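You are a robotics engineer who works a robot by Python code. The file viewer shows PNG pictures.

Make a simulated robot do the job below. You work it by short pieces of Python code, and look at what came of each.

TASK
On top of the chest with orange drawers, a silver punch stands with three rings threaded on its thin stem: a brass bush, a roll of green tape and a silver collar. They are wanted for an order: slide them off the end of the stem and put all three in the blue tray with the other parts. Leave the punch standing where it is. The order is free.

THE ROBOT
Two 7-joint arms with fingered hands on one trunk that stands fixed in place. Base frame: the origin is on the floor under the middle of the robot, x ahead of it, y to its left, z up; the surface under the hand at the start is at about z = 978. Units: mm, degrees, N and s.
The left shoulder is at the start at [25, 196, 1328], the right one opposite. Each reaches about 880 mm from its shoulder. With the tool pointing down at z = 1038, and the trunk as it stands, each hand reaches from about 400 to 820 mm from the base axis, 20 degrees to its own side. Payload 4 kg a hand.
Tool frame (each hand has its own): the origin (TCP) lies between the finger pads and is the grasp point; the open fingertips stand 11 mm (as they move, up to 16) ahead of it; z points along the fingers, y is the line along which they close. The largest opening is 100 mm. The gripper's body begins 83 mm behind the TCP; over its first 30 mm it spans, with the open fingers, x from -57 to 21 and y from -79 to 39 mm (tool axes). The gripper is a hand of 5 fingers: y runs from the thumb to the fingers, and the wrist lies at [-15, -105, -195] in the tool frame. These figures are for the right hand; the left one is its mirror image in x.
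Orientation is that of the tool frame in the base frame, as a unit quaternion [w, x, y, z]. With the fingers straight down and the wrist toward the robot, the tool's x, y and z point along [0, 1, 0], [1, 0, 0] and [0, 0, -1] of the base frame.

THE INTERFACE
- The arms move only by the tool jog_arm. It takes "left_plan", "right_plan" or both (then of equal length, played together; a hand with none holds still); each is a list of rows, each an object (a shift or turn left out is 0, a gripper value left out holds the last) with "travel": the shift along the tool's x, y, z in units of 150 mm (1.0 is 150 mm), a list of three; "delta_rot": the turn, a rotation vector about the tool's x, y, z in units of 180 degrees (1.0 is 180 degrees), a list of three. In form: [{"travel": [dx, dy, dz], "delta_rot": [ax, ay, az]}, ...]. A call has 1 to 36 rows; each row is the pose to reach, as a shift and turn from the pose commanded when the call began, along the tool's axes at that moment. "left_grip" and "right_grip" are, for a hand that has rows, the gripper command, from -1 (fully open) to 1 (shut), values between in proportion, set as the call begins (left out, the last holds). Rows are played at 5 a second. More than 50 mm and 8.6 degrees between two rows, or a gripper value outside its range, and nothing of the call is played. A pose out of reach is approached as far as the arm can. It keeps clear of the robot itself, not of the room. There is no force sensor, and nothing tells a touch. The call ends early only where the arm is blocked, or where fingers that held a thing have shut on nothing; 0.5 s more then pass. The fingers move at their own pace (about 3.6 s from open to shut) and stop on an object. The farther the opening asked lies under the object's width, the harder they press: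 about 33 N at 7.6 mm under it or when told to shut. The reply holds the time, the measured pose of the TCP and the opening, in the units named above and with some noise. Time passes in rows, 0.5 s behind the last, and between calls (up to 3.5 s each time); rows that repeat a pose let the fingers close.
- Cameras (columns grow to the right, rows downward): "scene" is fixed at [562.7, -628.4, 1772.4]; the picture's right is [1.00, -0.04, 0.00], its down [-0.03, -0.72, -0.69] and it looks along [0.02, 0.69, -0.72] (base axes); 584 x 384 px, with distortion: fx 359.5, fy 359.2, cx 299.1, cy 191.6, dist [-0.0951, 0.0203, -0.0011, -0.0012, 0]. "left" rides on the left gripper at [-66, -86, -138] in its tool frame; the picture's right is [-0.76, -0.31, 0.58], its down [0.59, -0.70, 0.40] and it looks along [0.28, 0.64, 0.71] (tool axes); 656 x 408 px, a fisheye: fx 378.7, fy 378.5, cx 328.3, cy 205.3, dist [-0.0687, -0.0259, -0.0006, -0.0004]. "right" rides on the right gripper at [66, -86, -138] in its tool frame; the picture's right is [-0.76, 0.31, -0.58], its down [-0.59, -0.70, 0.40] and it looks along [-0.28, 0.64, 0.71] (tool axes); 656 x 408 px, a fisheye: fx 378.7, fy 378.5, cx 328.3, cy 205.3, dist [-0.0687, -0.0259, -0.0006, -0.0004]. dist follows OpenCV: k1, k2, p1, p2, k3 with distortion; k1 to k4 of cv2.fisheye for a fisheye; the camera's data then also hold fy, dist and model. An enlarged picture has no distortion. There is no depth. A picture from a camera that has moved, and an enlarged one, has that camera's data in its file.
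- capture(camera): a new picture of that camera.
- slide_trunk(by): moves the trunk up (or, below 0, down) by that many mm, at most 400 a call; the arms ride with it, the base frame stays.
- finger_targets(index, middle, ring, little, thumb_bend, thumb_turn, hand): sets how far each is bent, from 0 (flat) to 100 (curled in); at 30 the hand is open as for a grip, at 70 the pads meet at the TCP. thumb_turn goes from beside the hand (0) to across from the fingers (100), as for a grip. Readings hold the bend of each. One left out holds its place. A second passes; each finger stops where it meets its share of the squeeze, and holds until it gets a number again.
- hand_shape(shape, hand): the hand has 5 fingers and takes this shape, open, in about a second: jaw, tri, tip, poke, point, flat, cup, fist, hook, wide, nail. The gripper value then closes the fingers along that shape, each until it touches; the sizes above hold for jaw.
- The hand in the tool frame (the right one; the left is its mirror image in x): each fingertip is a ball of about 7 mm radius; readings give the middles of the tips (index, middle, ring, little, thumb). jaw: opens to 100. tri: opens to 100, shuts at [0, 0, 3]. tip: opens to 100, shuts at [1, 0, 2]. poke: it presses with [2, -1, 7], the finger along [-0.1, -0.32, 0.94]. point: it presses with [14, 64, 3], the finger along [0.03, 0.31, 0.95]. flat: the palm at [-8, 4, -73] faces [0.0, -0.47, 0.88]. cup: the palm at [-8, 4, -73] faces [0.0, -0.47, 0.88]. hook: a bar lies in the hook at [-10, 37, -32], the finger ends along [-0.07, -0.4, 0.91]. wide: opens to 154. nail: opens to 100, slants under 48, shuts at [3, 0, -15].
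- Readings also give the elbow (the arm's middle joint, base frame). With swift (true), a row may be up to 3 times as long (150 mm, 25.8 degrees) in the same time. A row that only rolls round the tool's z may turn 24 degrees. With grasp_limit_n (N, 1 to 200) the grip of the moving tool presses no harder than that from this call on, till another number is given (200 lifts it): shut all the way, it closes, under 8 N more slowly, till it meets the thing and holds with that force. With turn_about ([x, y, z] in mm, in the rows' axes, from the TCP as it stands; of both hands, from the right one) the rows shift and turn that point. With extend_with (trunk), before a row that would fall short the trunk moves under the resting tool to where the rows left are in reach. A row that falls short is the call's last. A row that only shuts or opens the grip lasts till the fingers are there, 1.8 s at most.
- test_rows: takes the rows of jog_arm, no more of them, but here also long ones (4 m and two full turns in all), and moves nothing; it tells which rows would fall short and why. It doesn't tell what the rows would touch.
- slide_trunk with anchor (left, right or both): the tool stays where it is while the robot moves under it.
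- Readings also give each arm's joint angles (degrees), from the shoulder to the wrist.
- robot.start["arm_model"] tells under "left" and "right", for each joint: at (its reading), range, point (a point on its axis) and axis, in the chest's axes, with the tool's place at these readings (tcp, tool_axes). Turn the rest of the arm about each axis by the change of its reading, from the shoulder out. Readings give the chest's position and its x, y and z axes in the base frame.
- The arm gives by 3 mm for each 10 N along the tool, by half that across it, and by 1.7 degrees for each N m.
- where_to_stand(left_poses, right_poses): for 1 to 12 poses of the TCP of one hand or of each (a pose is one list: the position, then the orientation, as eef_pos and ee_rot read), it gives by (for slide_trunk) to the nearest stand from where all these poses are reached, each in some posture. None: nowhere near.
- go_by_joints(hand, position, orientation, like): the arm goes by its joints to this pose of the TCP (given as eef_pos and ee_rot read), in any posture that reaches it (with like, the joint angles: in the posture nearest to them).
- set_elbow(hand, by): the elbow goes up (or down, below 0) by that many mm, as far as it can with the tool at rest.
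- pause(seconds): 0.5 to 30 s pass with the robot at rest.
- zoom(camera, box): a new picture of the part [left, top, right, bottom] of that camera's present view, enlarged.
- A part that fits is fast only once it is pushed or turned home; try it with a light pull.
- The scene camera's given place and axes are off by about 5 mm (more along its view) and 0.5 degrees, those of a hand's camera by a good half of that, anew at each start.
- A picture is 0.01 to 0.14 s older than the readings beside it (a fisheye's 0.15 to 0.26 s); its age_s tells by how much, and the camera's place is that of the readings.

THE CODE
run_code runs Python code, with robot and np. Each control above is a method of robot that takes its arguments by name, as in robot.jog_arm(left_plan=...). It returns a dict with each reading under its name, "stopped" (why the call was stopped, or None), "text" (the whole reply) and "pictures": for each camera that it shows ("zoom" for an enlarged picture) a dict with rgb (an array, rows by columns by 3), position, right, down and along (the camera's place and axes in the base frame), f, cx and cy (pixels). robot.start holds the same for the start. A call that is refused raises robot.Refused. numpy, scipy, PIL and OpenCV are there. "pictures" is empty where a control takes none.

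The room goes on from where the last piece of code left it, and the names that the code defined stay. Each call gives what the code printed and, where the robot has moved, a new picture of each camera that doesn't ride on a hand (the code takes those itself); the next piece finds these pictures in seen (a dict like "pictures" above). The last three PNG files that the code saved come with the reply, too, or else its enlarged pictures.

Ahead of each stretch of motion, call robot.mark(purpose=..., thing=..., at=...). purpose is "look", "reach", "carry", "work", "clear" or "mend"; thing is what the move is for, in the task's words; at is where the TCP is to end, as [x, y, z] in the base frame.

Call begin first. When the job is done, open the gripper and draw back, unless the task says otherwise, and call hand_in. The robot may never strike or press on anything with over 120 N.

Request:
begin()

```text
The code runs in /workdir/runs/start0.
time: 0.0
left_eef_pos: [552.3, 296.5, 1340.0]
left_ee_rot: [0.0, 0.707, 0.707, 0.0]
left_gripper_width: 99.6
left_shape: jaw
left_bend: [30.0, 30.0, 30.0, 30.0, 30.0, 98.0]
left_fingertips: [[-5.9, 55.5, 0.2], [10.4, 56.9, 3.4], [28.1, 57.9, 1.1], [42.9, 52.4, -20.9], [-0.5, -57.7, 3.0]]
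left_joint angles: [74.3, 41.0, -23.4, 96.9, 52.0, -113.9, 24.3]
left_elbow: [287.0, 410.6, 1278.7]
right_eef_pos: [527.1, -221.2, 1310.1]
right_ee_rot: [-0.001, 0.706, 0.708, -0.001]
right_gripper_width: 100.2
right_shape: jaw
right_bend: [30.0, 30.0, 30.0, 30.0, 30.0, 98.0]
right_fingertips: [[5.9, 55.3, 0.5], [-11.0, 56.9, 4.2], [-27.8, 56.6, 0.0], [-43.6, 52.1, -20.9], [0.6, -58.4, 2.3]]
right_joint angles: [74.4, 41.9, -33.9, 108.3, 56.9, -111.8, 40.6]
right_elbow: [286.2, -411.1, 1276.4]
trunk travel left (down, up): [-525.0, 222.0]
chest position: [5.4, 1.8, 1329.4]
chest axes: [[0.9999, 0.0001, -0.0156], [-0.0001, 1.0, 0.0], [0.0156, 0.0, 0.9999]]
at 0 s; pictures: scene
```

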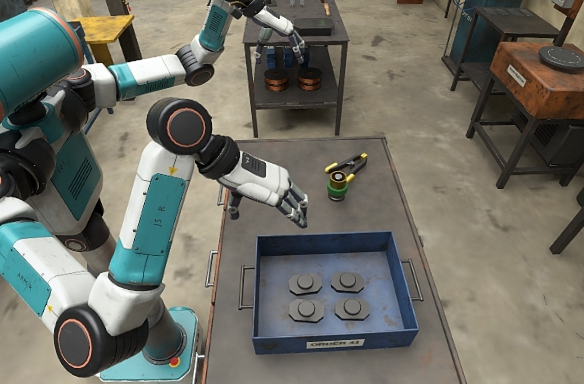

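```python
import numpy as np, cv2
from PIL import Image
print(robot.start.keys())
print(robot.start['arm_model'])
z=robot.zoom(camera='scene',box=[305,140,385,215]); Z0=z['pictures']['zoom']
print({k:v for k,v in Z0.items() if k!='rgb'},Z0['rgb'].shape)
Image.fromarray(Z0['rgb']).save('z0.png')
R0=robot.capture(camera='right')['pictures']['right']; L0=robot.capture(camera='left')['pictures']['left']
Image.fromarray(R0['rgb']).save('r0.png');Image.fromarray(L0['rgb']).save('l0.png')
print({k:v for k,v in R0.items() if k!='rgb'})
print({k:v for k,v in L0.items() if k!='rgb'})
```

```text
dict_keys(['stopped', 'text', 'time', 'left_eef_pos', 'left_ee_rot', 'left_gripper_width', 'left_shape', 'left_bend', 'left_fingertips', 'left_joint angles', 'left_elbow', 'right_eef_pos', 'right_ee_rot', 'right_gripper_width', 'right_shape', 'right_bend', 'right_fingertips', 'right_joint angles', 'right_elbow', 'trunk travel left (down, up)', 'chest position', 'chest axes', 'pictures', 'arm_model'])
{'left': {'at': [74.29, 40.98, -23.4, 96.85, 51.97, -113.92, 24.31], 'range': [[-66.0, 170.0], [-23.0, 147.0], [-147.0, 147.0], [2.0, 144.0], [-164.0, 164.0], [-115.0, 115.0], [-172.0, 172.0]], 'point': [[19.4, 125.2, 0.3], [19.4, 196.2, 0.3], [94.3, 263.7, -20.7], [284.0, 412.1, -45.0], [349.2, 392.7, 36.1], [437.3, 311.7, 215.2], [471.0, 311.7, 171.8]], 'axis': [[0.0, -1.0, 0.0], [0.2704, 0.0, 0.9627], [-0.7268, -0.6558, 0.2041], [0.472, -0.6928, -0.5451], [-0.4087, 0.376, -0.8317], [-0.3245, -0.9115, -0.2526], [-0.6141, -0.0002, 0.7892]], 'slides': [False, False, False, False, False, False, False], 'tcp': [545.5, 296.7, 21.9], 'tool_axes': [[-0.0005, 1.0, -0.0002], [0.9999, 0.0005, 0.0155], [0.0155, -0.0002, -0.9999]]}, 'right': {'at': [74.4, 41.88, -33.95, 108.29, 56.89, -111.85, 40.58],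 'range': [[-66.0, 170.0], [-23.0, 147.0], [-147.0, 147.0], [2.0, 144.0], [-164.0, 164.0], [-115.0, 115.0], [-172.0, 172.0]], 'point': [[19.4, -125.2, 0.3], [19.4, -196.2, 0.3], [93.3, -264.9, -20.3], [283.3, -412.7, -47.1], [342.7, -366.7, 27.5], [413.3, -236.5, 184.0], [447.0, -236.5, 140.6]], 'axis': [[0.0, -1.0, 0.0], [-0.2685, 0.0, -0.9633], [0.7172, -0.6675, -0.1999], [-0.3835, -0.6177, 0.6866], [0.3274, 0.6043, 0.7264], [0.5139, -0.759, 0.3998], [0.6142, 0.0002, -0.7892]], 'slides': [False, False, False, False, False, False, False], 'tcp': [521.5, -221.5, -9.3], 'tool_axes': [[-0.0007, 1.0, -0.0003], [0.9999, 0.0007, 0.0156], [0.0156, -0.0003, -0.9999]]}}
{'position': array([ 562.7, -628.4, 1772.4]), 'right': array([ 0.9994, -0.0356,  0.    ]), 'down': array([-0.0256, -0.7197, -0.6938]), 'along': array([ 0.0247,  0.6934, -0.7202]), 'f': 1831.9, 'cx': 56.2, 'cy': 264.8, 'age_s': 0.059} (385, 584, 3)
{'position': array([ 439.5, -154.2, 1449.4]), 'right': array([ 0.3066, -0.7568,  0.5772]), 'down': array([-0.7027, -0.589 , -0.3991]), 'along': array([ 0.642 , -0.2833, -0.7124]), 'f': 378.7, 'cx': 328.3, 'cy': 205.3, 'fy': 378.5, 'dist': array([-0.0687, -0.0259, -0.0006, -0.0004]), 'model': 'fisheye', 'age_s': 0.2}
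{'position': array([ 466.1,  231.5, 1478.5]), 'right': array([-0.3084, -0.7562, -0.5771]), 'down': array([-0.7035,  0.5897, -0.3968]), 'along': array([ 0.6404,  0.2836, -0.7138]), 'f': 378.7, 'cx': 328.3, 'cy': 205.3, 'fy': 378.5, 'dist': array([-0.0687, -0.0259, -0.0006, -0.0004]), 'model': 'fisheye', 'age_s': 0.184}
at 0 s; pictures: z0.png, r0.png, l0.png
```

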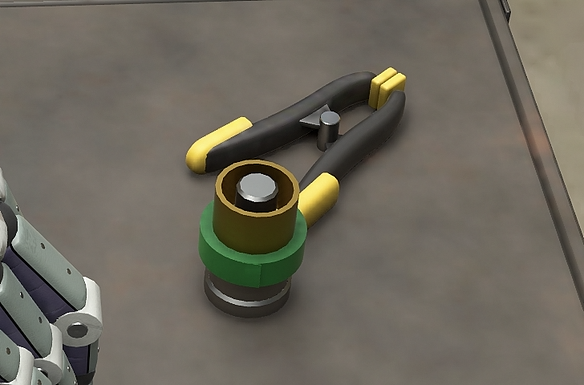

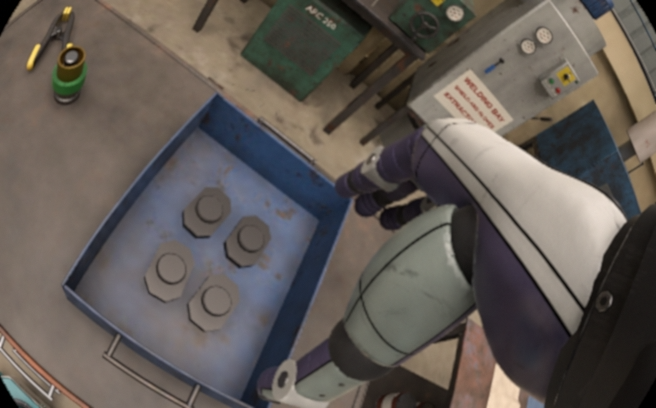

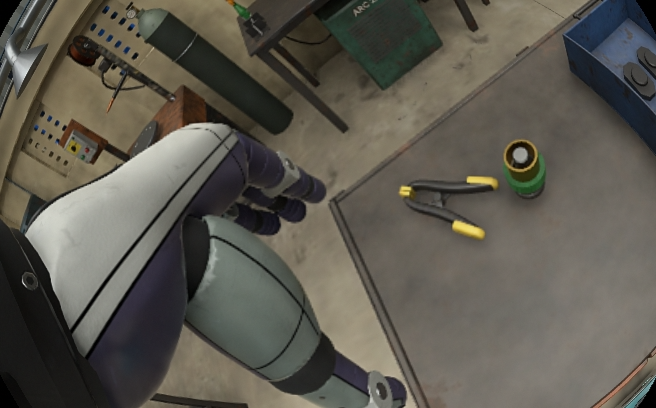

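```python
Z1=robot.zoom(camera='scene',box=[310,164,368,206])['pictures']['zoom']
ZR=robot.zoom(camera='right',box=[20,36,125,110])['pictures']['zoom']
ZL=robot.zoom(camera='left',box=[470,132,580,204])['pictures']['zoom']
for n,p in (('z1',Z1),('zr',ZR),('zl',ZL)):
    print({k:v for k,v in p.items() if k!='rgb'},p['rgb'].shape)
    im=Image.fromarray(p['rgb']); im=im.resize((im.width*2,im.height*2),Image.LANCZOS); im.save(n+'.png')
```

```text
{'position': array([ 562.7, -628.4, 1772.4]), 'right': array([ 0.9994, -0.0356,  0.    ]), 'down': array([-0.0256, -0.7197, -0.6938]), 'along': array([ 0.0247,  0.6934, -0.7202]), 'f': 3278.8, 'cx': -73.5, 'cy': 252.5, 'age_s': 0.059} (385, 584, 3)
{'position': array([ 439.5, -154.2, 1449.4]), 'right': array([ 0.3066, -0.7568,  0.5772]), 'down': array([-0.7027, -0.589 , -0.3991]), 'along': array([ 0.642 , -0.2833, -0.7124]), 'f': 768.3, 'cx': 1142.9, 'cy': 755.9, 'age_s': 0.2} (656, 656, 3)
{'position': array([ 466.1,  231.5, 1478.5]), 'right': array([-0.3084, -0.7562, -0.5771]), 'down': array([-0.7035,  0.5897, -0.3968]), 'along': array([ 0.6404,  0.2836, -0.7138]), 'f': 1455.2, 'cx': -578.1, 'cy': 510.2, 'age_s': 0.184} (656, 656, 3)
at 0 s; pictures: z1.png, zr.png, zl.png
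```

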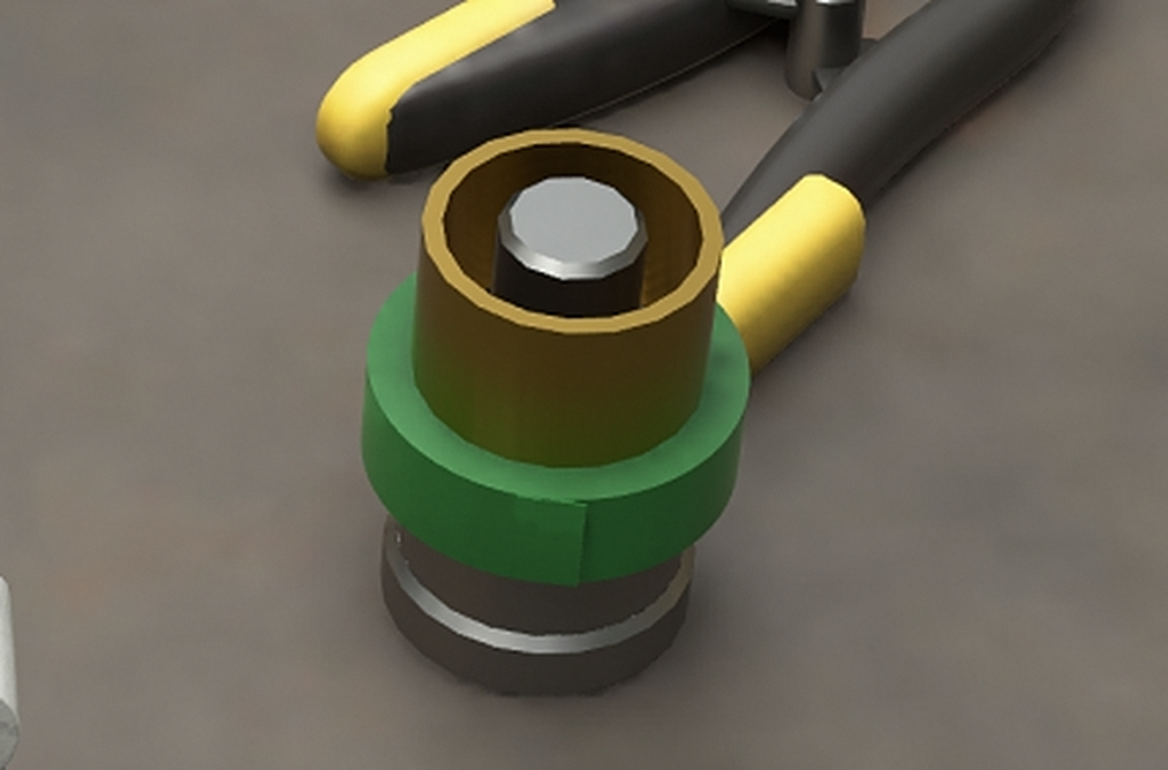

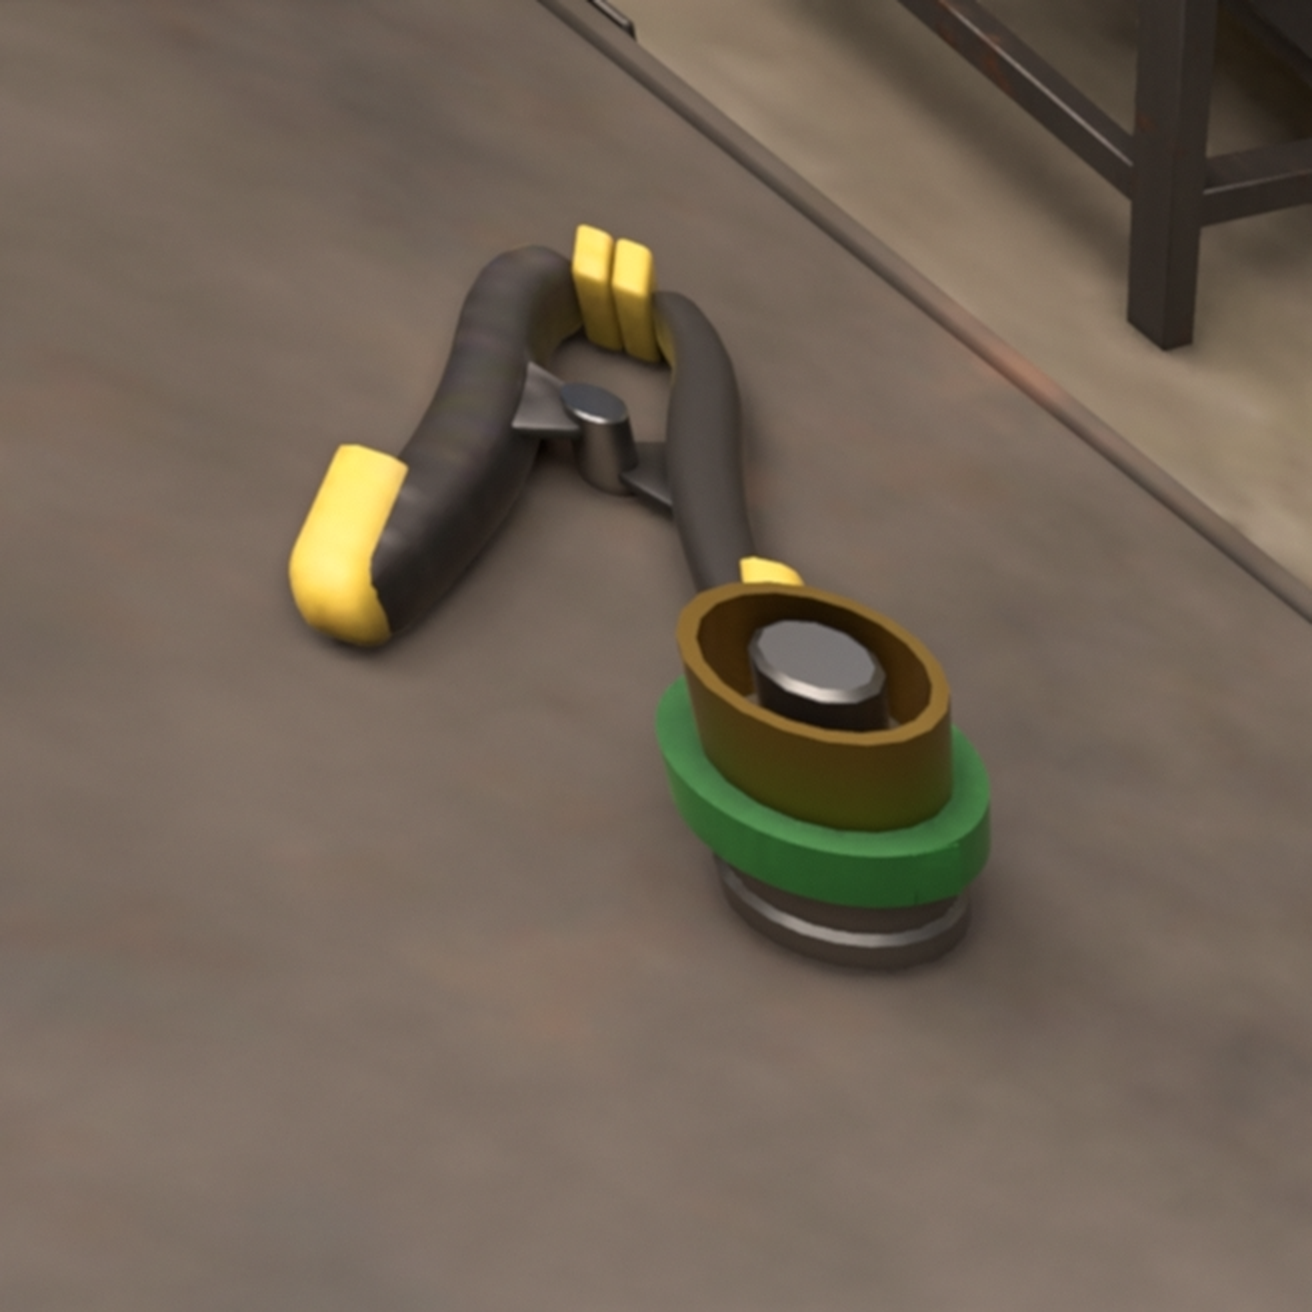

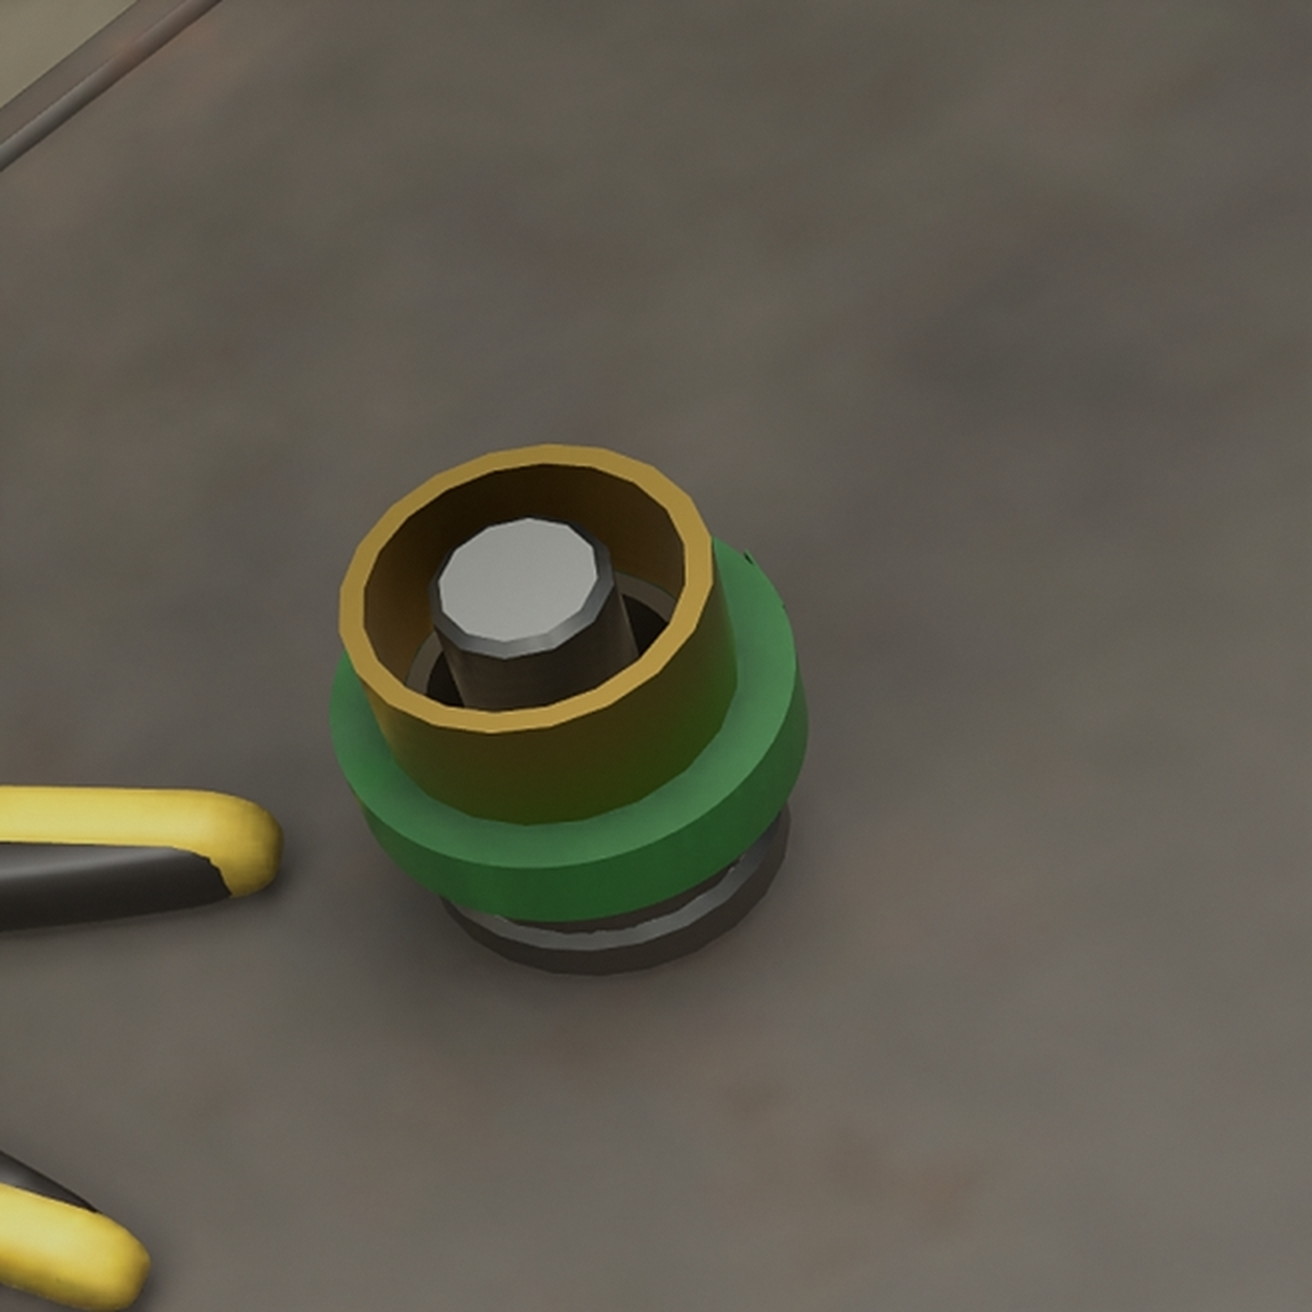

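```python
from scipy.spatial.transform import Rotation as Rot, Slerp
from scipy.optimize import least_squares
def ray(p,u,v):
    f=p['f'];fy=p.get('fy',f)
    if 'dist' in p and p.get('dist') is not None:
        K=np.array([[f,0,p['cx']],[0,fy,p['cy']],[0,0,1.]])
        pt=np.array([[[u,v]]],float)
        if p.get('model')=='fisheye': x,y=cv2.fisheye.undistortPoints(pt,K,np.array(p['dist'],float))[0,0]
        else: x,y=cv2.undistortPoints(pt,K,np.array(p['dist'],float))[0,0]
    else: x=(u-p['cx'])/f;y=(v-p['cy'])/fy
    d=x*np.array(p['right'])+y*np.array(p['down'])+np.array(p['along'])
    return np.array(p['position'],float),d/np.linalg.norm(d)
def proj(p,P):
    P=np.atleast_2d(P)-np.array(p['position'])
    c=np.stack([P@np.array(p['right']),P@np.array(p['down']),P@np.array(p['along'])],1)
    f=p['f'];fy=p.get('fy',f)
    K=np.array([[f,0,p['cx']],[0,fy,p['cy']],[0,0,1.]])
    if p.get('dist') is not None:
        if p.get('model')=='fisheye': return cv2.fisheye.projectPoints(c[None].astype(float),np.zeros(3),np.zeros(3),K,np.array(p['dist'],float))[0].reshape(-1,2)
        return cv2.projectPoints(c.astype(float),np.zeros(3),np.zeros(3),K,np.array(p['dist'],float))[0].reshape(-1,2)
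    return np.stack([c[:,0]/c[:,2]*f+p['cx'],c[:,1]/c[:,2]*fy+p['cy']],1)
def tri(rays):
    A=np.zeros((3,3));b=np.zeros(3)
    for o,d in rays:
        M=np.eye(3)-np.outer(d,d);A+=M;b+=M@o
    X=np.linalg.solve(A,b)
    return X,[np.round((np.eye(3)-np.outer(d,d))@(X-o),1) for o,d in rays]
def onz(p,u,v,z):
    o,d=ray(p,u,v);return o+d*(z-o[2])/d[2]
h=lambda u,v:((u+.5)/2-.5,(v+.5)/2-.5)
rs=[ray(Z1,*h(572.5,220)),ray(ZR,*h(815,655)),ray(ZL,*h(518,580))]
print(tri(rs));print(tri(rs[:2]),tri(rs[1:]),tri(rs[::2]))
X=tri(rs)[0]
def circ(p,pts,z):
    P=np.array([onz(p,*h(*q),z)[:2] for q in pts])
    r=least_squares(lambda a:np.linalg.norm(P-a[:2],axis=1)-a[2],[*P.mean(0),20]);return r.x.round(1),np.abs(r.fun).max().round(2)
def circz(p,pts,c):
    def f(a):
        P=np.array([onz(p,*h(*q),a[0])[:2] for q in pts]);return np.linalg.norm(P-c,axis=1)-a[1]
    r=least_squares(f,[1000,20]);return r.x.round(1),np.abs(r.fun).max().round(2)
cs=onz(Z1,*h(572.5,220),X[2])[:2];cl=onz(ZL,*h(518,580),X[2])[:2];cr=onz(ZR,*h(815,655),X[2])[:2]
print(cs,cl,cr)
S={'bushtop':[(421,222),(560,128),(723,235),(580,333),(470,300),(680,305),(460,157),(670,160)],
'bushin':[(443,225),(570,142),(702,235),(575,318)],
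'bushbot':[(414,375),(445,428),(500,459),(565,467),(650,450),(700,400)],
'tapetop':[(367,370),(400,440),(470,485),(560,500),(660,482),(730,430),(750,375),(400,287),(735,322)],
'tapebot':[(363,455),(400,525),(470,568),(560,584),(660,565),(720,515)],
'collarbot':[(407,565),(440,606),(490,628),(545,635),(610,625),(660,598),(680,565)],
'foottop':[(383,560),(410,605),(470,641),(540,653),(620,640),(675,602),(694,565)],
'footbot':[(382,600),(410,648),(470,683),(540,695),(620,681),(670,645),(689,610)]}
for k,v in S.items():print(k,circz(Z1,v,cs))
Ld={'bushtop':[(340,615),(365,530),(440,470),(550,444),(650,465),(710,540),(705,620),(620,703),(495,732),(390,705)],
'bushbot':[(385,745),(440,805),(525,824),(630,803),(710,745),(737,680)],
'tapetop':[(331,715),(360,790),(430,848),(530,867),(650,845),(750,775),(797,670),(770,585)],
'tapebot':[(380,845),(450,902),(550,921),(660,902),(760,835),(807,735)],
'foottop':[(470,922),(530,945),(600,950),(680,928),(750,880),(780,830)],
'footbot':[(460,925),(520,963),(600,975),(690,952),(760,895),(790,830)]}
for k,v in Ld.items():print('L',k,circz(ZL,v,cl))
```

```text
(array([ 708.82944643,  127.63996501, 1058.17753609]), [array([4.9, 4.3, 5.4]), array([-4.6, -3. , -5.5]), array([-0.3, -1.2,  0.1])])
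(array([ 705.27093457,  120.33887634, 1065.76051117]), [array([2.8, 4.8, 5.5]), array([-2.8, -4.8, -5.5])]) (array([ 709.31148382,  129.5520882 , 1064.07319365]), [array([-2.7,  0.4, -1.7]), array([ 2.7, -0.4,  1.7])]) (array([ 707.88813511,  126.83236163, 1052.26200322]), [array([3.5, 1. , 1.8]), array([-3.5, -1. , -1.8])])
[702.8467485  117.74188115] [709.03125204 128.88638495] [717.40763168 134.76936686]
bushtop (array([1056.2,   23.5]), np.float64(0.36))
bushin (array([1056.3,   20.3]), np.float64(0.25))
bushbot (array([1026.1,   23.6]), np.float64(0.41))
tapetop (array([1026. ,   30.8]), np.float64(0.67))
tapebot (array([1006.6,   30.5]), np.float64(0.23))
collarbot (array([987.5,  24.1]), np.float64(0.5))
foottop (array([985.4,  26.2]), np.float64(0.59))
footbot (array([975.4,  26.2]), np.float64(0.32))
L bushtop (array([1056.4,   24.3]), np.float64(0.42))
L bushbot (array([1026.8,   24.3]), np.float64(0.3))
L tapetop (array([1025.7,   31.1]), np.float64(0.6))
L tapebot (array([1006.6,   31.2]), np.float64(0.22))
L foottop (array([986.2,  26.9]), np.float64(0.19))
L footbot (array([974.9,  26.1]), np.float64(0.29))
at 0 s; pictures: none, as the robot has not moved
```

```python
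T1=robot.zoom(camera='scene',box=[228,220,432,360])['pictures']['zoom']
TL=robot.zoom(camera='left',box=[536,0,656,120])['pictures']['zoom']
def sv(p,n,s=2):
    im=Image.fromarray(p['rgb']); im=im.resize((int(im.width*s),int(im.height*s)),Image.LANCZOS); im.save(n+'.png')
sv(T1,'t1');sv(TL,'tl',1);sv(R0,'r0',2)
S0=robot.start['pictures']['scene'];print({k:v for k,v in S0.items() if k!='rgb'})
```

```text
{'position': array([ 562.7, -628.4, 1772.4]), 'right': array([ 0.9994, -0.0356,  0.    ]), 'down': array([-0.0256, -0.7197, -0.6938]), 'along': array([ 0.0247,  0.6934, -0.7202]), 'f': 359.5, 'cx': 299.1, 'cy': 191.6, 'fy': 359.2, 'dist': array([-0.0951,  0.0203, -0.0011, -0.0012,  0.    ]), 'model': 'radial', 'age_s': 0.059}
at 0 s; pictures: t1.png, tl.png, r0.png
```

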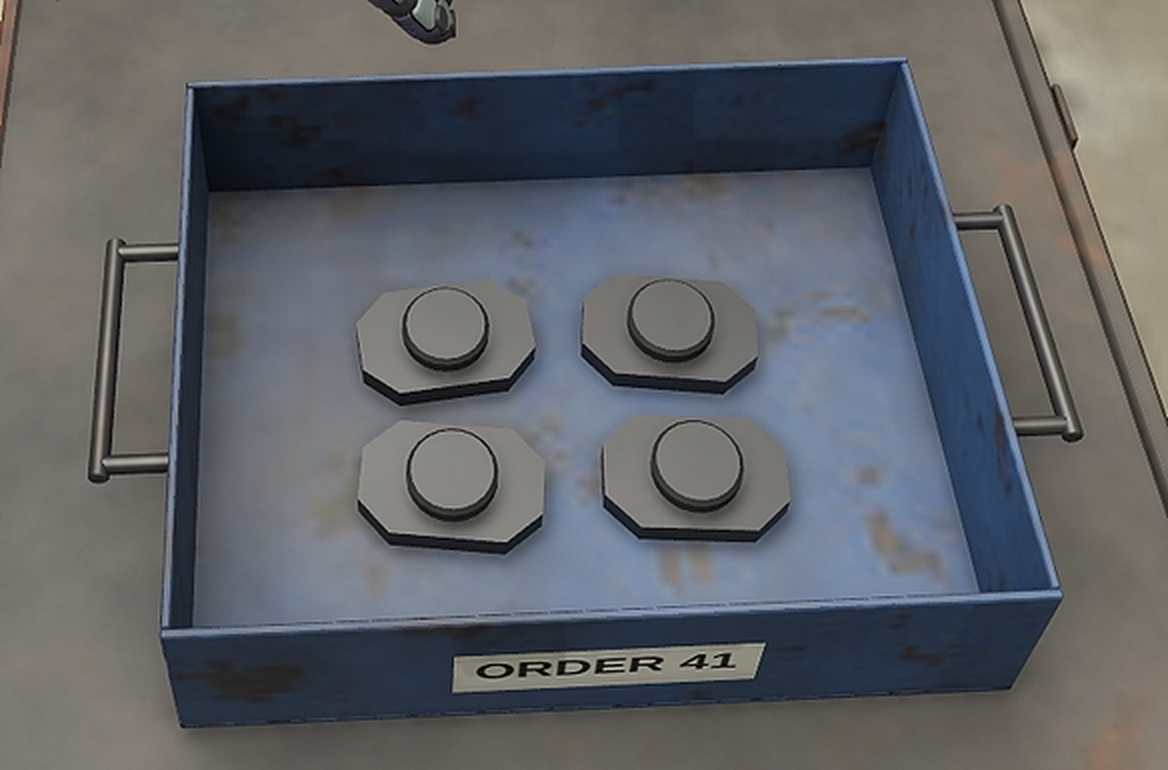

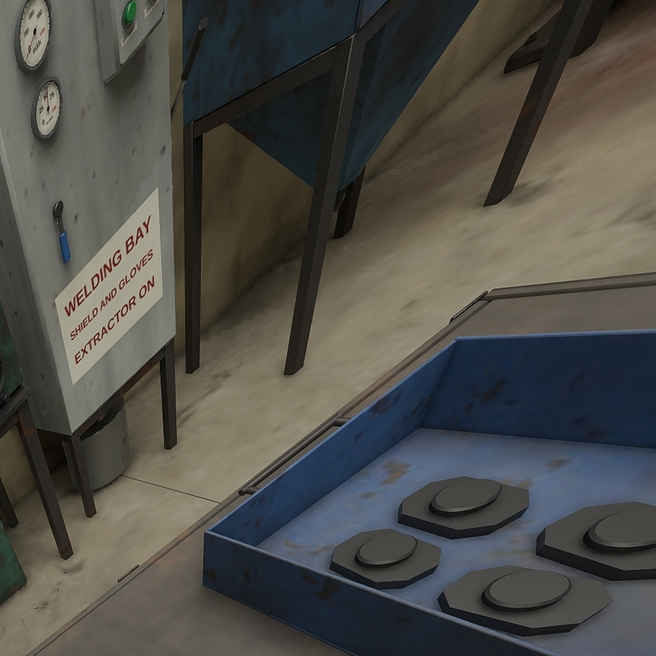

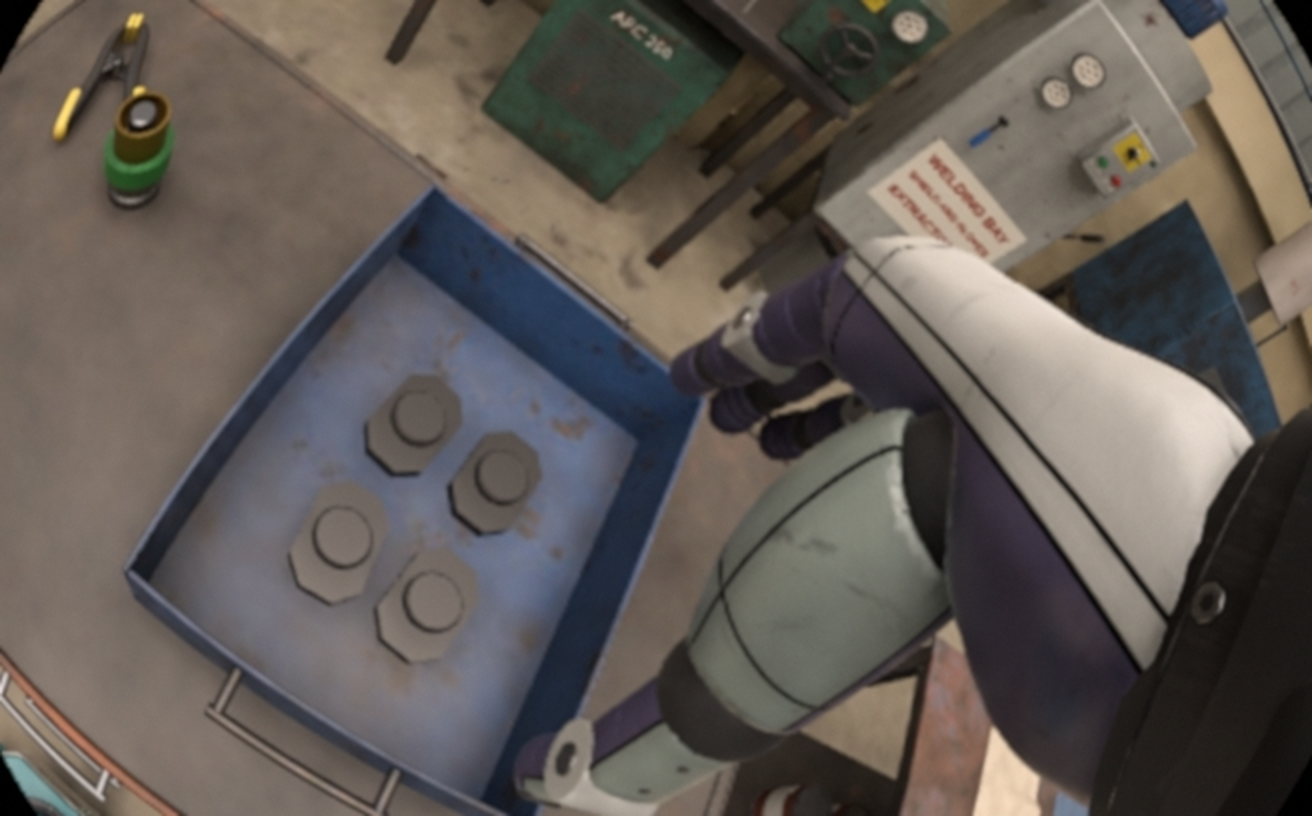

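```python
obs={ # name: list of (cam, pic, u,v)
'stem':[('s',Z1,*h(572.5,220)),('r',ZR,*h(815,655)),('l',ZL,*h(518,580))],
'rimFL':[('s',T1,*h(905,60)),('r',R0,*h(436,187)),('l',TL,205,532)],
'rimNL':[('s',T1,*h(189,85)),('r',R0,*h(127,572))],
'rimFR':[('s',T1,*h(1059,592)),('l',TL,456,339)],
'flFL':[('s',T1,*h(871,167)),('r',R0,*h(398,255))],
'flFR':[('l',TL,420,428),('r',R0,*h(637,443))],
'p1':[('s',T1,*h(445,323)),('r',R0,*h(343,535)),('l',TL,528,586)],
'p2':[('s',T1,*h(671,315)),('r',R0,*h(420,415)),('l',TL,387,546)],
'p3':[('s',T1,*h(452,469)),('r',R0,*h(435,601))],
'p4':[('s',T1,*h(697,460)),('r',R0,*h(505,474)),('l',TL,467,494)],
'pin':[('s',Z0,330,118),('r',ZR,*h(594,403))],
}
def adj(p,a):
    q=dict(p);R=Rot.from_rotvec(np.radians(a[3:])).as_matrix()
    q['position']=np.array(p['position'])+a[:3]
    for k in('right','down','along'):q[k]=R@np.array(p[k])
    return q
names=list(obs)
X0=np.array([tri([ray(p,u,v) for c,p,u,v in obs[n]])[0] for n in names])
def res(x):
    A={'s':x[:6],'r':x[6:12],'l':x[12:18]};P=x[18:].reshape(-1,3);r=[]
    for n,Xp in zip(names,P):
        for c,p,u,v in obs[n]:
            o,d=ray(adj(p,A[c]),u,v);r+=list(np.cross(d,Xp-o)/0.7)
    for c,s in(('s',1),('r',.55),('l',.55)):r+=list(A[c][:3]/(4*s))+list(A[c][3:]/(.4*s))
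    return np.array(r)
r=least_squares(res,np.r_[np.zeros(18),X0.ravel()])
print(r.x[:18].reshape(3,6).round(2),r.cost)
for n,a,b in zip(names,X0,r.x[18:].reshape(-1,3)):print(n,a.round(1),b.round(1))
AS=r.x[:6];AR=r.x[6:12];AL=r.x[12:18]
for q in [(208,192),(871,167),(357,320),(385,292),(500,279),(533,297),(582,300),(613,275),(720,279),(757,310),(400,400),(360,490),(790,490)]:
    print(q,onz(adj(T1,AS),*h(*q),981).round(),onz(adj(T1,AS),*h(*q),989).round())
print(onz(adj(T1,AS),*h(162,632),1057))
for q in [(195,160),(330,180),(310,215),(390,80)]:print(onz(adj(Z0,AS),*q,990).round())
```

```text
[[ 0.92  1.49  1.49  0.54  0.04 -0.47]
 [-1.63 -0.21 -0.47 -0.15  0.16  0.11]
 [ 1.35 -0.24  0.02  0.05 -0.19  0.09]] 12.122713870949863
stem [ 708.8  127.6 1058.2] [ 710.3  130.1 1061.6]
rimFL [ 818.8  -85.  1063.1] [ 820.   -82.4 1065.6]
rimNL [ 481.1  -82.7 1052.7] [ 481.7  -84.6 1069.5]
rimFR [ 818.  -342.8 1062.8] [ 819.6 -337.3 1067.2]
flFL [815.7 -89.  982. ] [816.4 -85.9 984.5]
flFR [ 810.8 -331.8  987.8] [ 815.2 -335.2  982.7]
p1 [ 596.9 -179.1  998.4] [ 597.4 -175.3 1004.2]
p2 [ 701.2 -178.9  999.9] [ 701.4 -175.5 1004.3]
p3 [ 597.9 -249.4  993.1] [ 596.4 -246.3 1003.5]
p4 [ 702.7 -250.6  999.4] [ 702.8 -246.8 1003.8]
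pin [ 768.2  238.2 1011. ] [ 777.2  255.3 1000.9]
(208, 192) [484. -83. 981.] [485. -89. 989.]
(871, 167) [818. -83. 981.] [815. -89. 989.]
(357, 320) [ 557. -159.  981.] [ 557. -163.  989.]
(385, 292) [ 571. -144.  981.] [ 570. -149.  989.]
(500, 279) [ 626. -140.  981.] [ 625. -144.  989.]
(533, 297) [ 641. -150.  981.] [ 640. -155.  989.]
(582, 300) [ 664. -153.  981.] [ 663. -157.  989.]
(613, 275) [ 680. -140.  981.] [ 679. -145.  989.]
(720, 279) [ 732. -144.  981.] [ 730. -149.  989.]
(757, 310) [ 746. -162.  981.] [ 745. -166.  989.]
(400, 400) [ 575. -201.  981.] [ 575. -205.  989.]
(360, 490) [ 556. -243.  981.] [ 556. -247.  989.]
(790, 490) [ 746. -252.  981.] [ 744. -255.  989.]
[ 480.77178975 -333.11022826 1057.        ]
[689. 231. 990.]
[771. 209. 990.]
[754. 178. 990.]
[826. 304. 990.]
at 0 s; pictures: none, as the robot has not moved
```

```python
R_down=np.array([[0,1,0],[1,0,0],[0,0,-1.]]).T
def Ryaw(y):return Rot.from_euler('z',y,degrees=True).as_matrix()@R_down
def q_of(R):
    x,y,z,w=Rot.from_matrix(R).as_quat();return [float(w),float(x),float(y),float(z)]
def R_of(q):return Rot.from_quat([q[1],q[2],q[3],q[0]]).as_matrix()
def pose(p,y):return [float(a) for a in p]+q_of(Ryaw(y))
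for y in (0,20,35):
    print(y,robot.where_to_stand(right_poses=[pose((710,130,998),y),pose((710,130,1110),y),pose((752,-120,995),0),pose((548,-120,995),0)])['text'])
for x in (725,740,760,790,830):
    print(x,robot.where_to_stand(right_poses=[pose((x,130,998),20),pose((x,130,1100),20)])['text'])
def rows(p0,R0_,poses):
    return [{'travel':[float(a) for a in R0_.T@(np.array(p)-p0)/150],'delta_rot':[float(a) for a in Rot.from_matrix(R0_.T@R).as_rotvec()/np.pi]} for p,R in poses]
st=robot.start
pR=np.array(st['right_eef_pos']);RR=R_of(st['right_ee_rot']);pL=np.array(st['left_eef_pos']);RL=R_of(st['left_ee_rot'])
print(robot.test_rows(right_plan=rows(pR,RR,[((710,130,1120),Ryaw(20)),((710,130,1040),Ryaw(20)),((710,130,998),Ryaw(20))]))['text'])
print(robot.test_rows(left_plan=rows(pL,RL,[((710,130,1120),Ryaw(-20)),((710,130,998),Ryaw(-20)),((710,130,1120),Ryaw(-20)),((520,-275,1120),Ryaw(-90)),((520,-275,995),Ryaw(-90))]))['text'])
```

```text
0 by: None
20 by: None
35 by: None
725 by: None
740 by: None
760 by: None
790 by: None
830 by: None
right hand would fall short: row 3 (row 3: the arm is stretched; short by 10.0 mm and 0.0 degrees; the last pose is in reach with the trunk moved by -50.0 mm; with extend_with the robot looks for a place from which the rows are in reach)
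right fingertips at the last pose, as now bent (base frame): [[761.0, 154.0, 999.0], [768.0, 138.0, 995.0], [774.0, 122.0, 999.0], [775.0, 107.0, 1020.0], [656.0, 109.0, 996.0]]
every row is in reach
left fingertips at the last pose, as now bent (base frame): [[513.0, -330.0, 997.0], [530.0, -332.0, 993.0], [547.0, -333.0, 997.0], [562.0, -328.0, 1018.0], [519.0, -217.0, 994.0]]
at 0 s; pictures: scene
```

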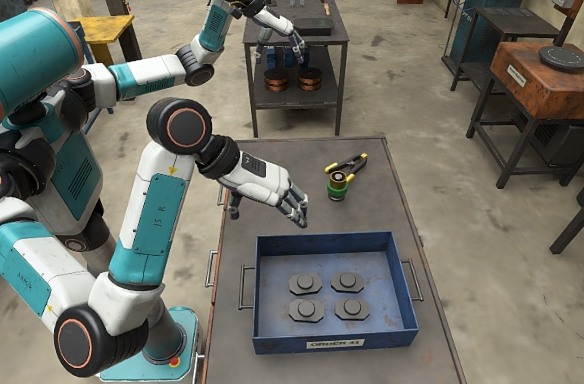

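```python
H1=robot.zoom(camera='scene',box=[195,140,335,232])['pictures']['zoom']
T2=robot.zoom(camera='right',box=[55,200,275,408])['pictures']['zoom']
T3=robot.zoom(camera='scene',box=[245,262,365,341])['pictures']['zoom']
def draw(p,pts,n,s=2,col=(255,0,0),rad=2):
    im=np.array(Image.fromarray(p['rgb']).resize((int(p['rgb'].shape[1]*s),int(p['rgb'].shape[0]*s)),Image.LANCZOS))
    for u,v in proj(p,np.array(pts,float)):
        if abs(u)<1e4 and abs(v)<1e4: cv2.circle(im,(int(round((u+.5)*s-.5)),int(round((v+.5)*s-.5))),rad,col,-1)
    Image.fromarray(im).save(n+'.png')
draw(adj(H1,AS),[pR+RR@np.array(t) for t in st['right_fingertips']],'h1',rad=4)
sv(T2,'t2',2);sv(T3,'t3')
```

```text
at 0 s; pictures: h1.png, t2.png, t3.png
```

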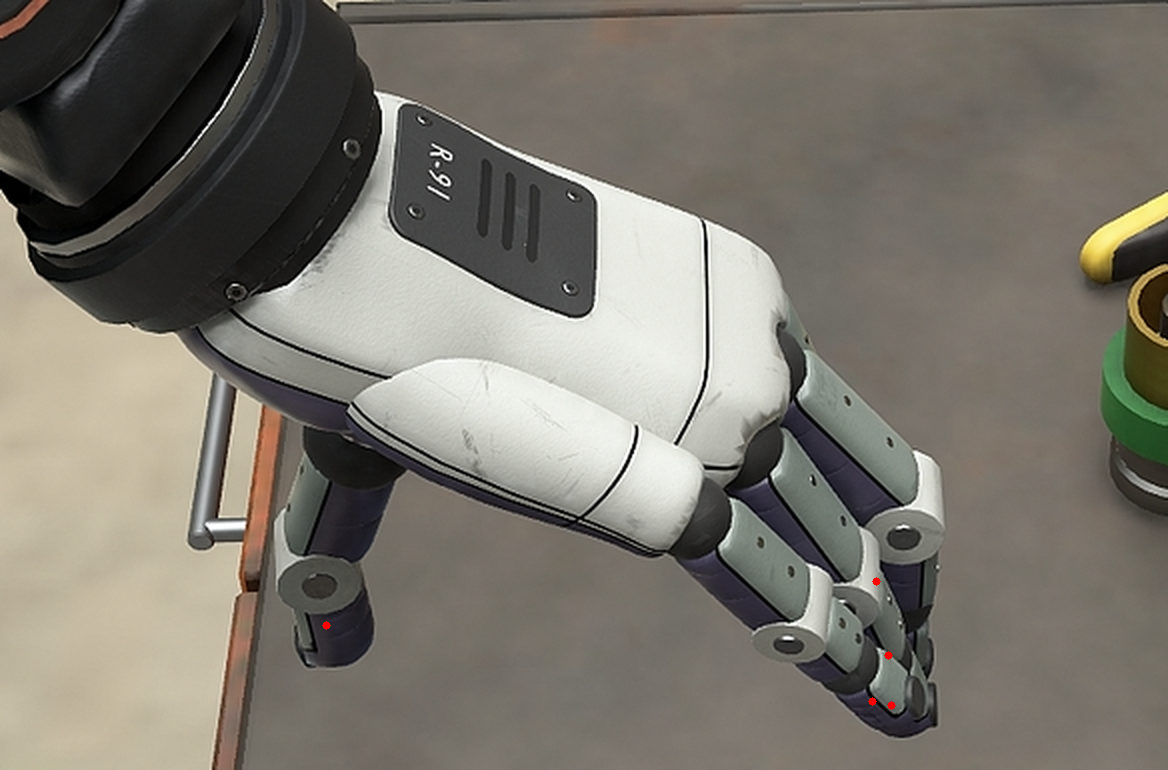

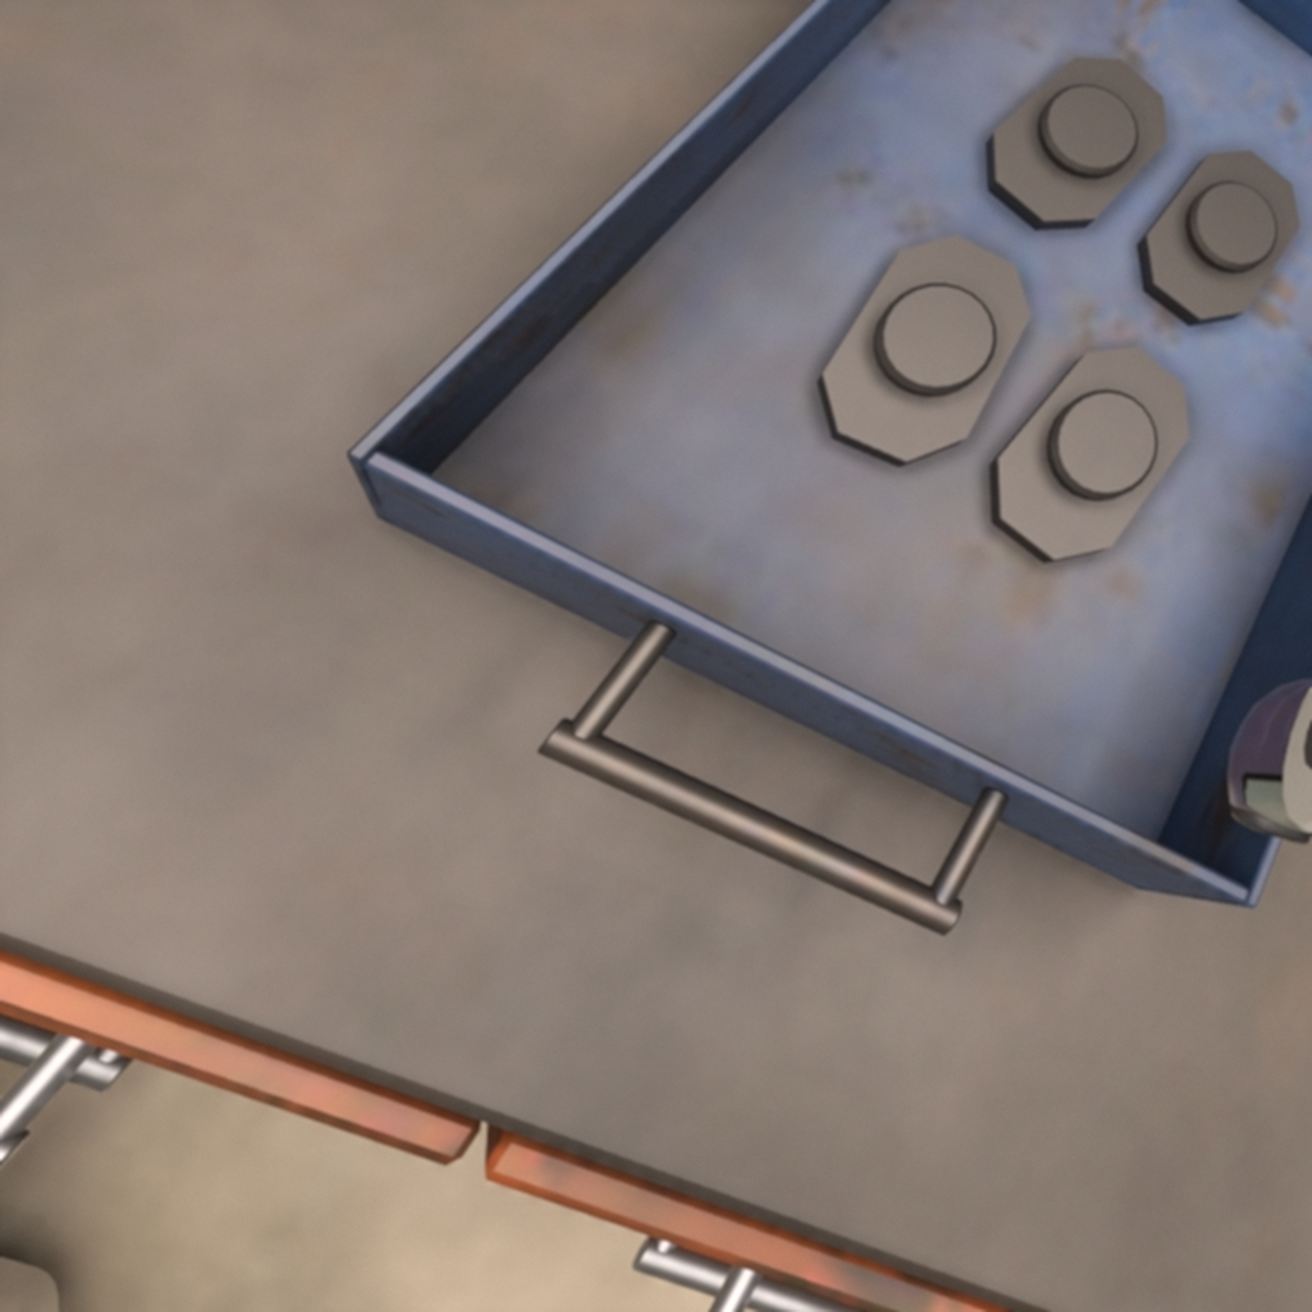

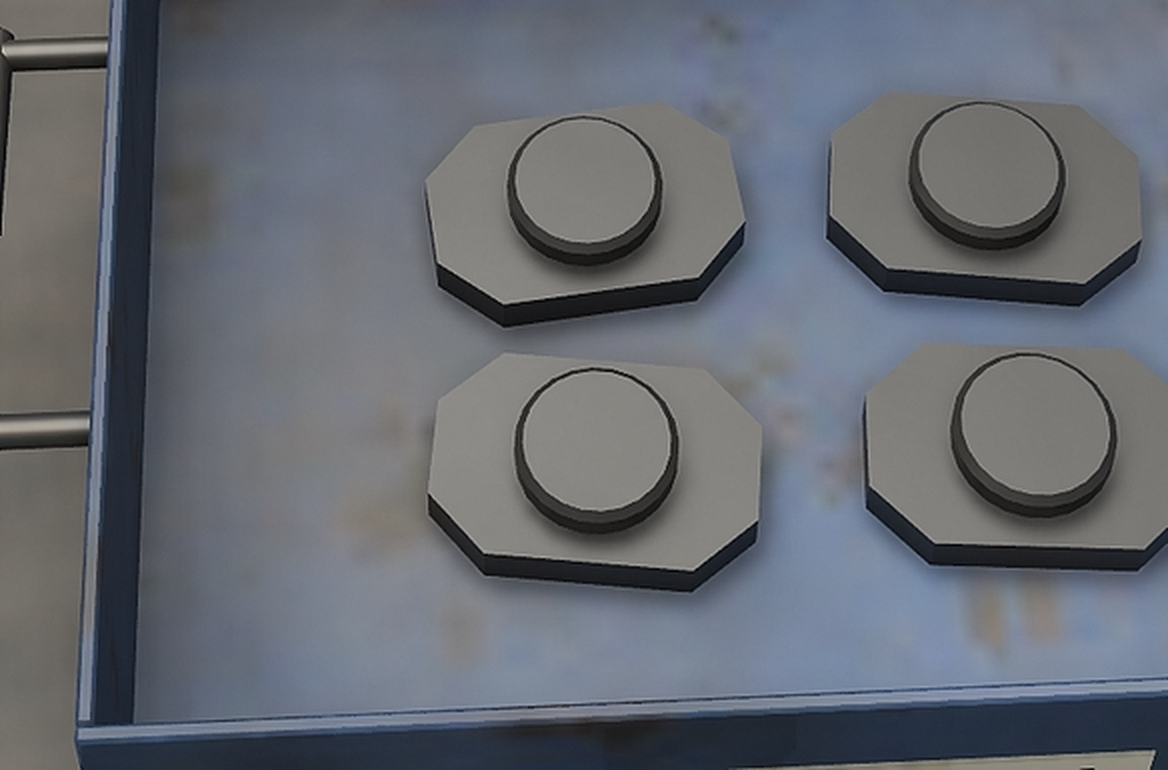

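```python
from scipy.interpolate import interp1d
cmd={'left':[pL.copy(),R_down.copy()],'right':[pR.copy(),R_down.copy()]}
def yaw_of(R):return np.degrees(np.arctan2(R[1,1],R[0,1]))
def ease(t):return t*t*(3-2*t)
def line(hand,p,yaw,n):
    p0,Ra=cmd[hand];y0=yaw_of(Ra)
    return [(p0+(np.array(p,float)-p0)*ease(t),Ryaw(y0+(yaw-y0)*ease(t))) for t in np.arange(1,n+1)/n]
def bez(P,y0,y1,n):
    P=np.array(P,float);out=[]
    for t in np.arange(1,n+1)/n:
        s=ease(t);Q=P.copy()
        while len(Q)>1:Q=Q[:-1]*(1-s)+Q[1:]*s
        out.append((Q[0],Ryaw(y0+(y1-y0)*s)))
    return out
def show(r,hand='left'):
    print('t',r['time'],'stopped',r['stopped'],'pos',r[hand+'_eef_pos'],'rot',r[hand+'_ee_rot'],'w',r[hand+'_gripper_width'])
    print(' cmd',cmd[hand][0].round(1),'bend',r[hand+'_bend'],'tips',r[hand+'_fingertips'],'\n joints',r[hand+'_joint angles'],'elbow',r[hand+'_elbow'],'chest',r['chest position'])
def go(left=None,right=None,w=None,test=False,**kw):
    a={}
    if left:a['left_plan']=rows(*cmd['left'],left)
    if right:a['right_plan']=rows(*cmd['right'],right)
    if test:
        print(robot.test_rows(**a)['text']);return
    if w is not None:a['left_grip']=float(1-w/50)
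    r=robot.jog_arm(**a,**kw)
    if left:cmd['left']=[np.array(left[-1][0],float),left[-1][1]]
    if right:cmd['right']=[np.array(right[-1][0],float),right[-1][1]]
    show(r)
    if r['stopped']:print(r['text'])
    return r
LP=bez([pL,(700,140,1230),(710,130,1100)],0,-20,14)
RP=line('right',(420,-450,1270),0,14)
go(LP,RP,test=True)
go([((710,130,1100),Ryaw(-20)),((545,-296,1110),Ryaw(-20)),((545,-296,1000),Ryaw(-20))],test=True)
for q in [(425,180),(475,127),(437,263),(503,304),(437,400),(503,353),(428,494),(485,553),(695,571)]:
    print(q,onz(adj(T3,AS),*h(*q),992).round(1))
for q in [(822,377),(836,432),(906,460),(995,460),(1000,512),(1054,558),(1107,549),(1188,438)]:
    print(q,onz(adj(T2,AR),*h(*q),992).round(1))
print(tri([ray(adj(T2,AR),*h(1255,905)),ray(adj(T3,AS),*h(76,740))]))
print(tri([ray(adj(T2,AR),*h(349,455)),ray(adj(T1,AS),*h(187,84))]))
print(onz(adj(T2,AR),*h(378,449),1067),onz(adj(T2,AR),*h(1250,890),1067),onz(adj(T3,AS),*h(93,725),1067))
```

```text
every row is in reach
left fingertips at the last pose, as now bent (base frame): [[758.0, 106.0, 1102.0], [766.0, 121.0, 1098.0], [773.0, 137.0, 1102.0], [773.0, 153.0, 1123.0], [654.0, 150.0, 1099.0]]
right fingertips at the last pose, as now bent (base frame): [[474.0, -444.0, 1271.0], [476.0, -461.0, 1267.0], [476.0, -478.0, 1271.0], [472.0, -493.0, 1292.0], [361.0, -450.0, 1268.0]]
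left hand would fall short: row 2, 3 (row 2: the arm would meet the other arm; short by 78.0 mm and 0.0 degrees; another posture of the arm reaches the last pose; with extend_with the robot looks for a place from which the rows are in reach)
left fingertips at the last pose, as now bent (base frame): [[593.0, -320.0, 1002.0], [601.0, -305.0, 998.0], [608.0, -289.0, 1002.0], [608.0, -273.0, 1023.0], [489.0, -276.0, 999.0]]
(425, 180) [ 556.4 -167.   992. ]
(475, 127) [ 570.  -151.8  992. ]
(437, 263) [ 559. -191.  992.]
(503, 304) [ 575.4 -203.2  992. ]
(437, 400) [ 558.  -228.5  992. ]
(503, 353) [ 574.9 -216.6  992. ]
(428, 494) [ 555.2 -252.8  992. ]
(485, 553) [ 568.5 -268.2  992. ]
(695, 571) [ 618.5 -274.9  992. ]
(822, 377) [ 569.  -153.7  992. ]
(836, 432) [ 556.1 -168.2  992. ]
(906, 460) [ 559.4 -192.3  992. ]
(995, 460) [ 574.1 -217.7  992. ]
(1000, 512) [ 560. -229.  992.]
(1054, 558) [ 555.7 -253.9  992. ]
(1107, 549) [ 567.2 -269.3  992. ]
(1188, 438) [ 617.9 -276.5  992. ]
(array([ 481.5956306 , -339.77671792, 1068.47249628]), [array([ 0.1,  0. , -0. ]), array([-0.1, -0. ,  0. ])])
(array([ 480.91002628,  -82.10415225, 1067.33988142]), [array([0.2, 0.1, 0. ]), array([-0.2, -0.1, -0. ])])
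[ 484.34651815  -85.55806621 1067.        ] [ 484.43013743 -337.24376345 1067.        ] [ 484.89043619 -336.18713026 1067.        ]
at 0 s; pictures: scene
```

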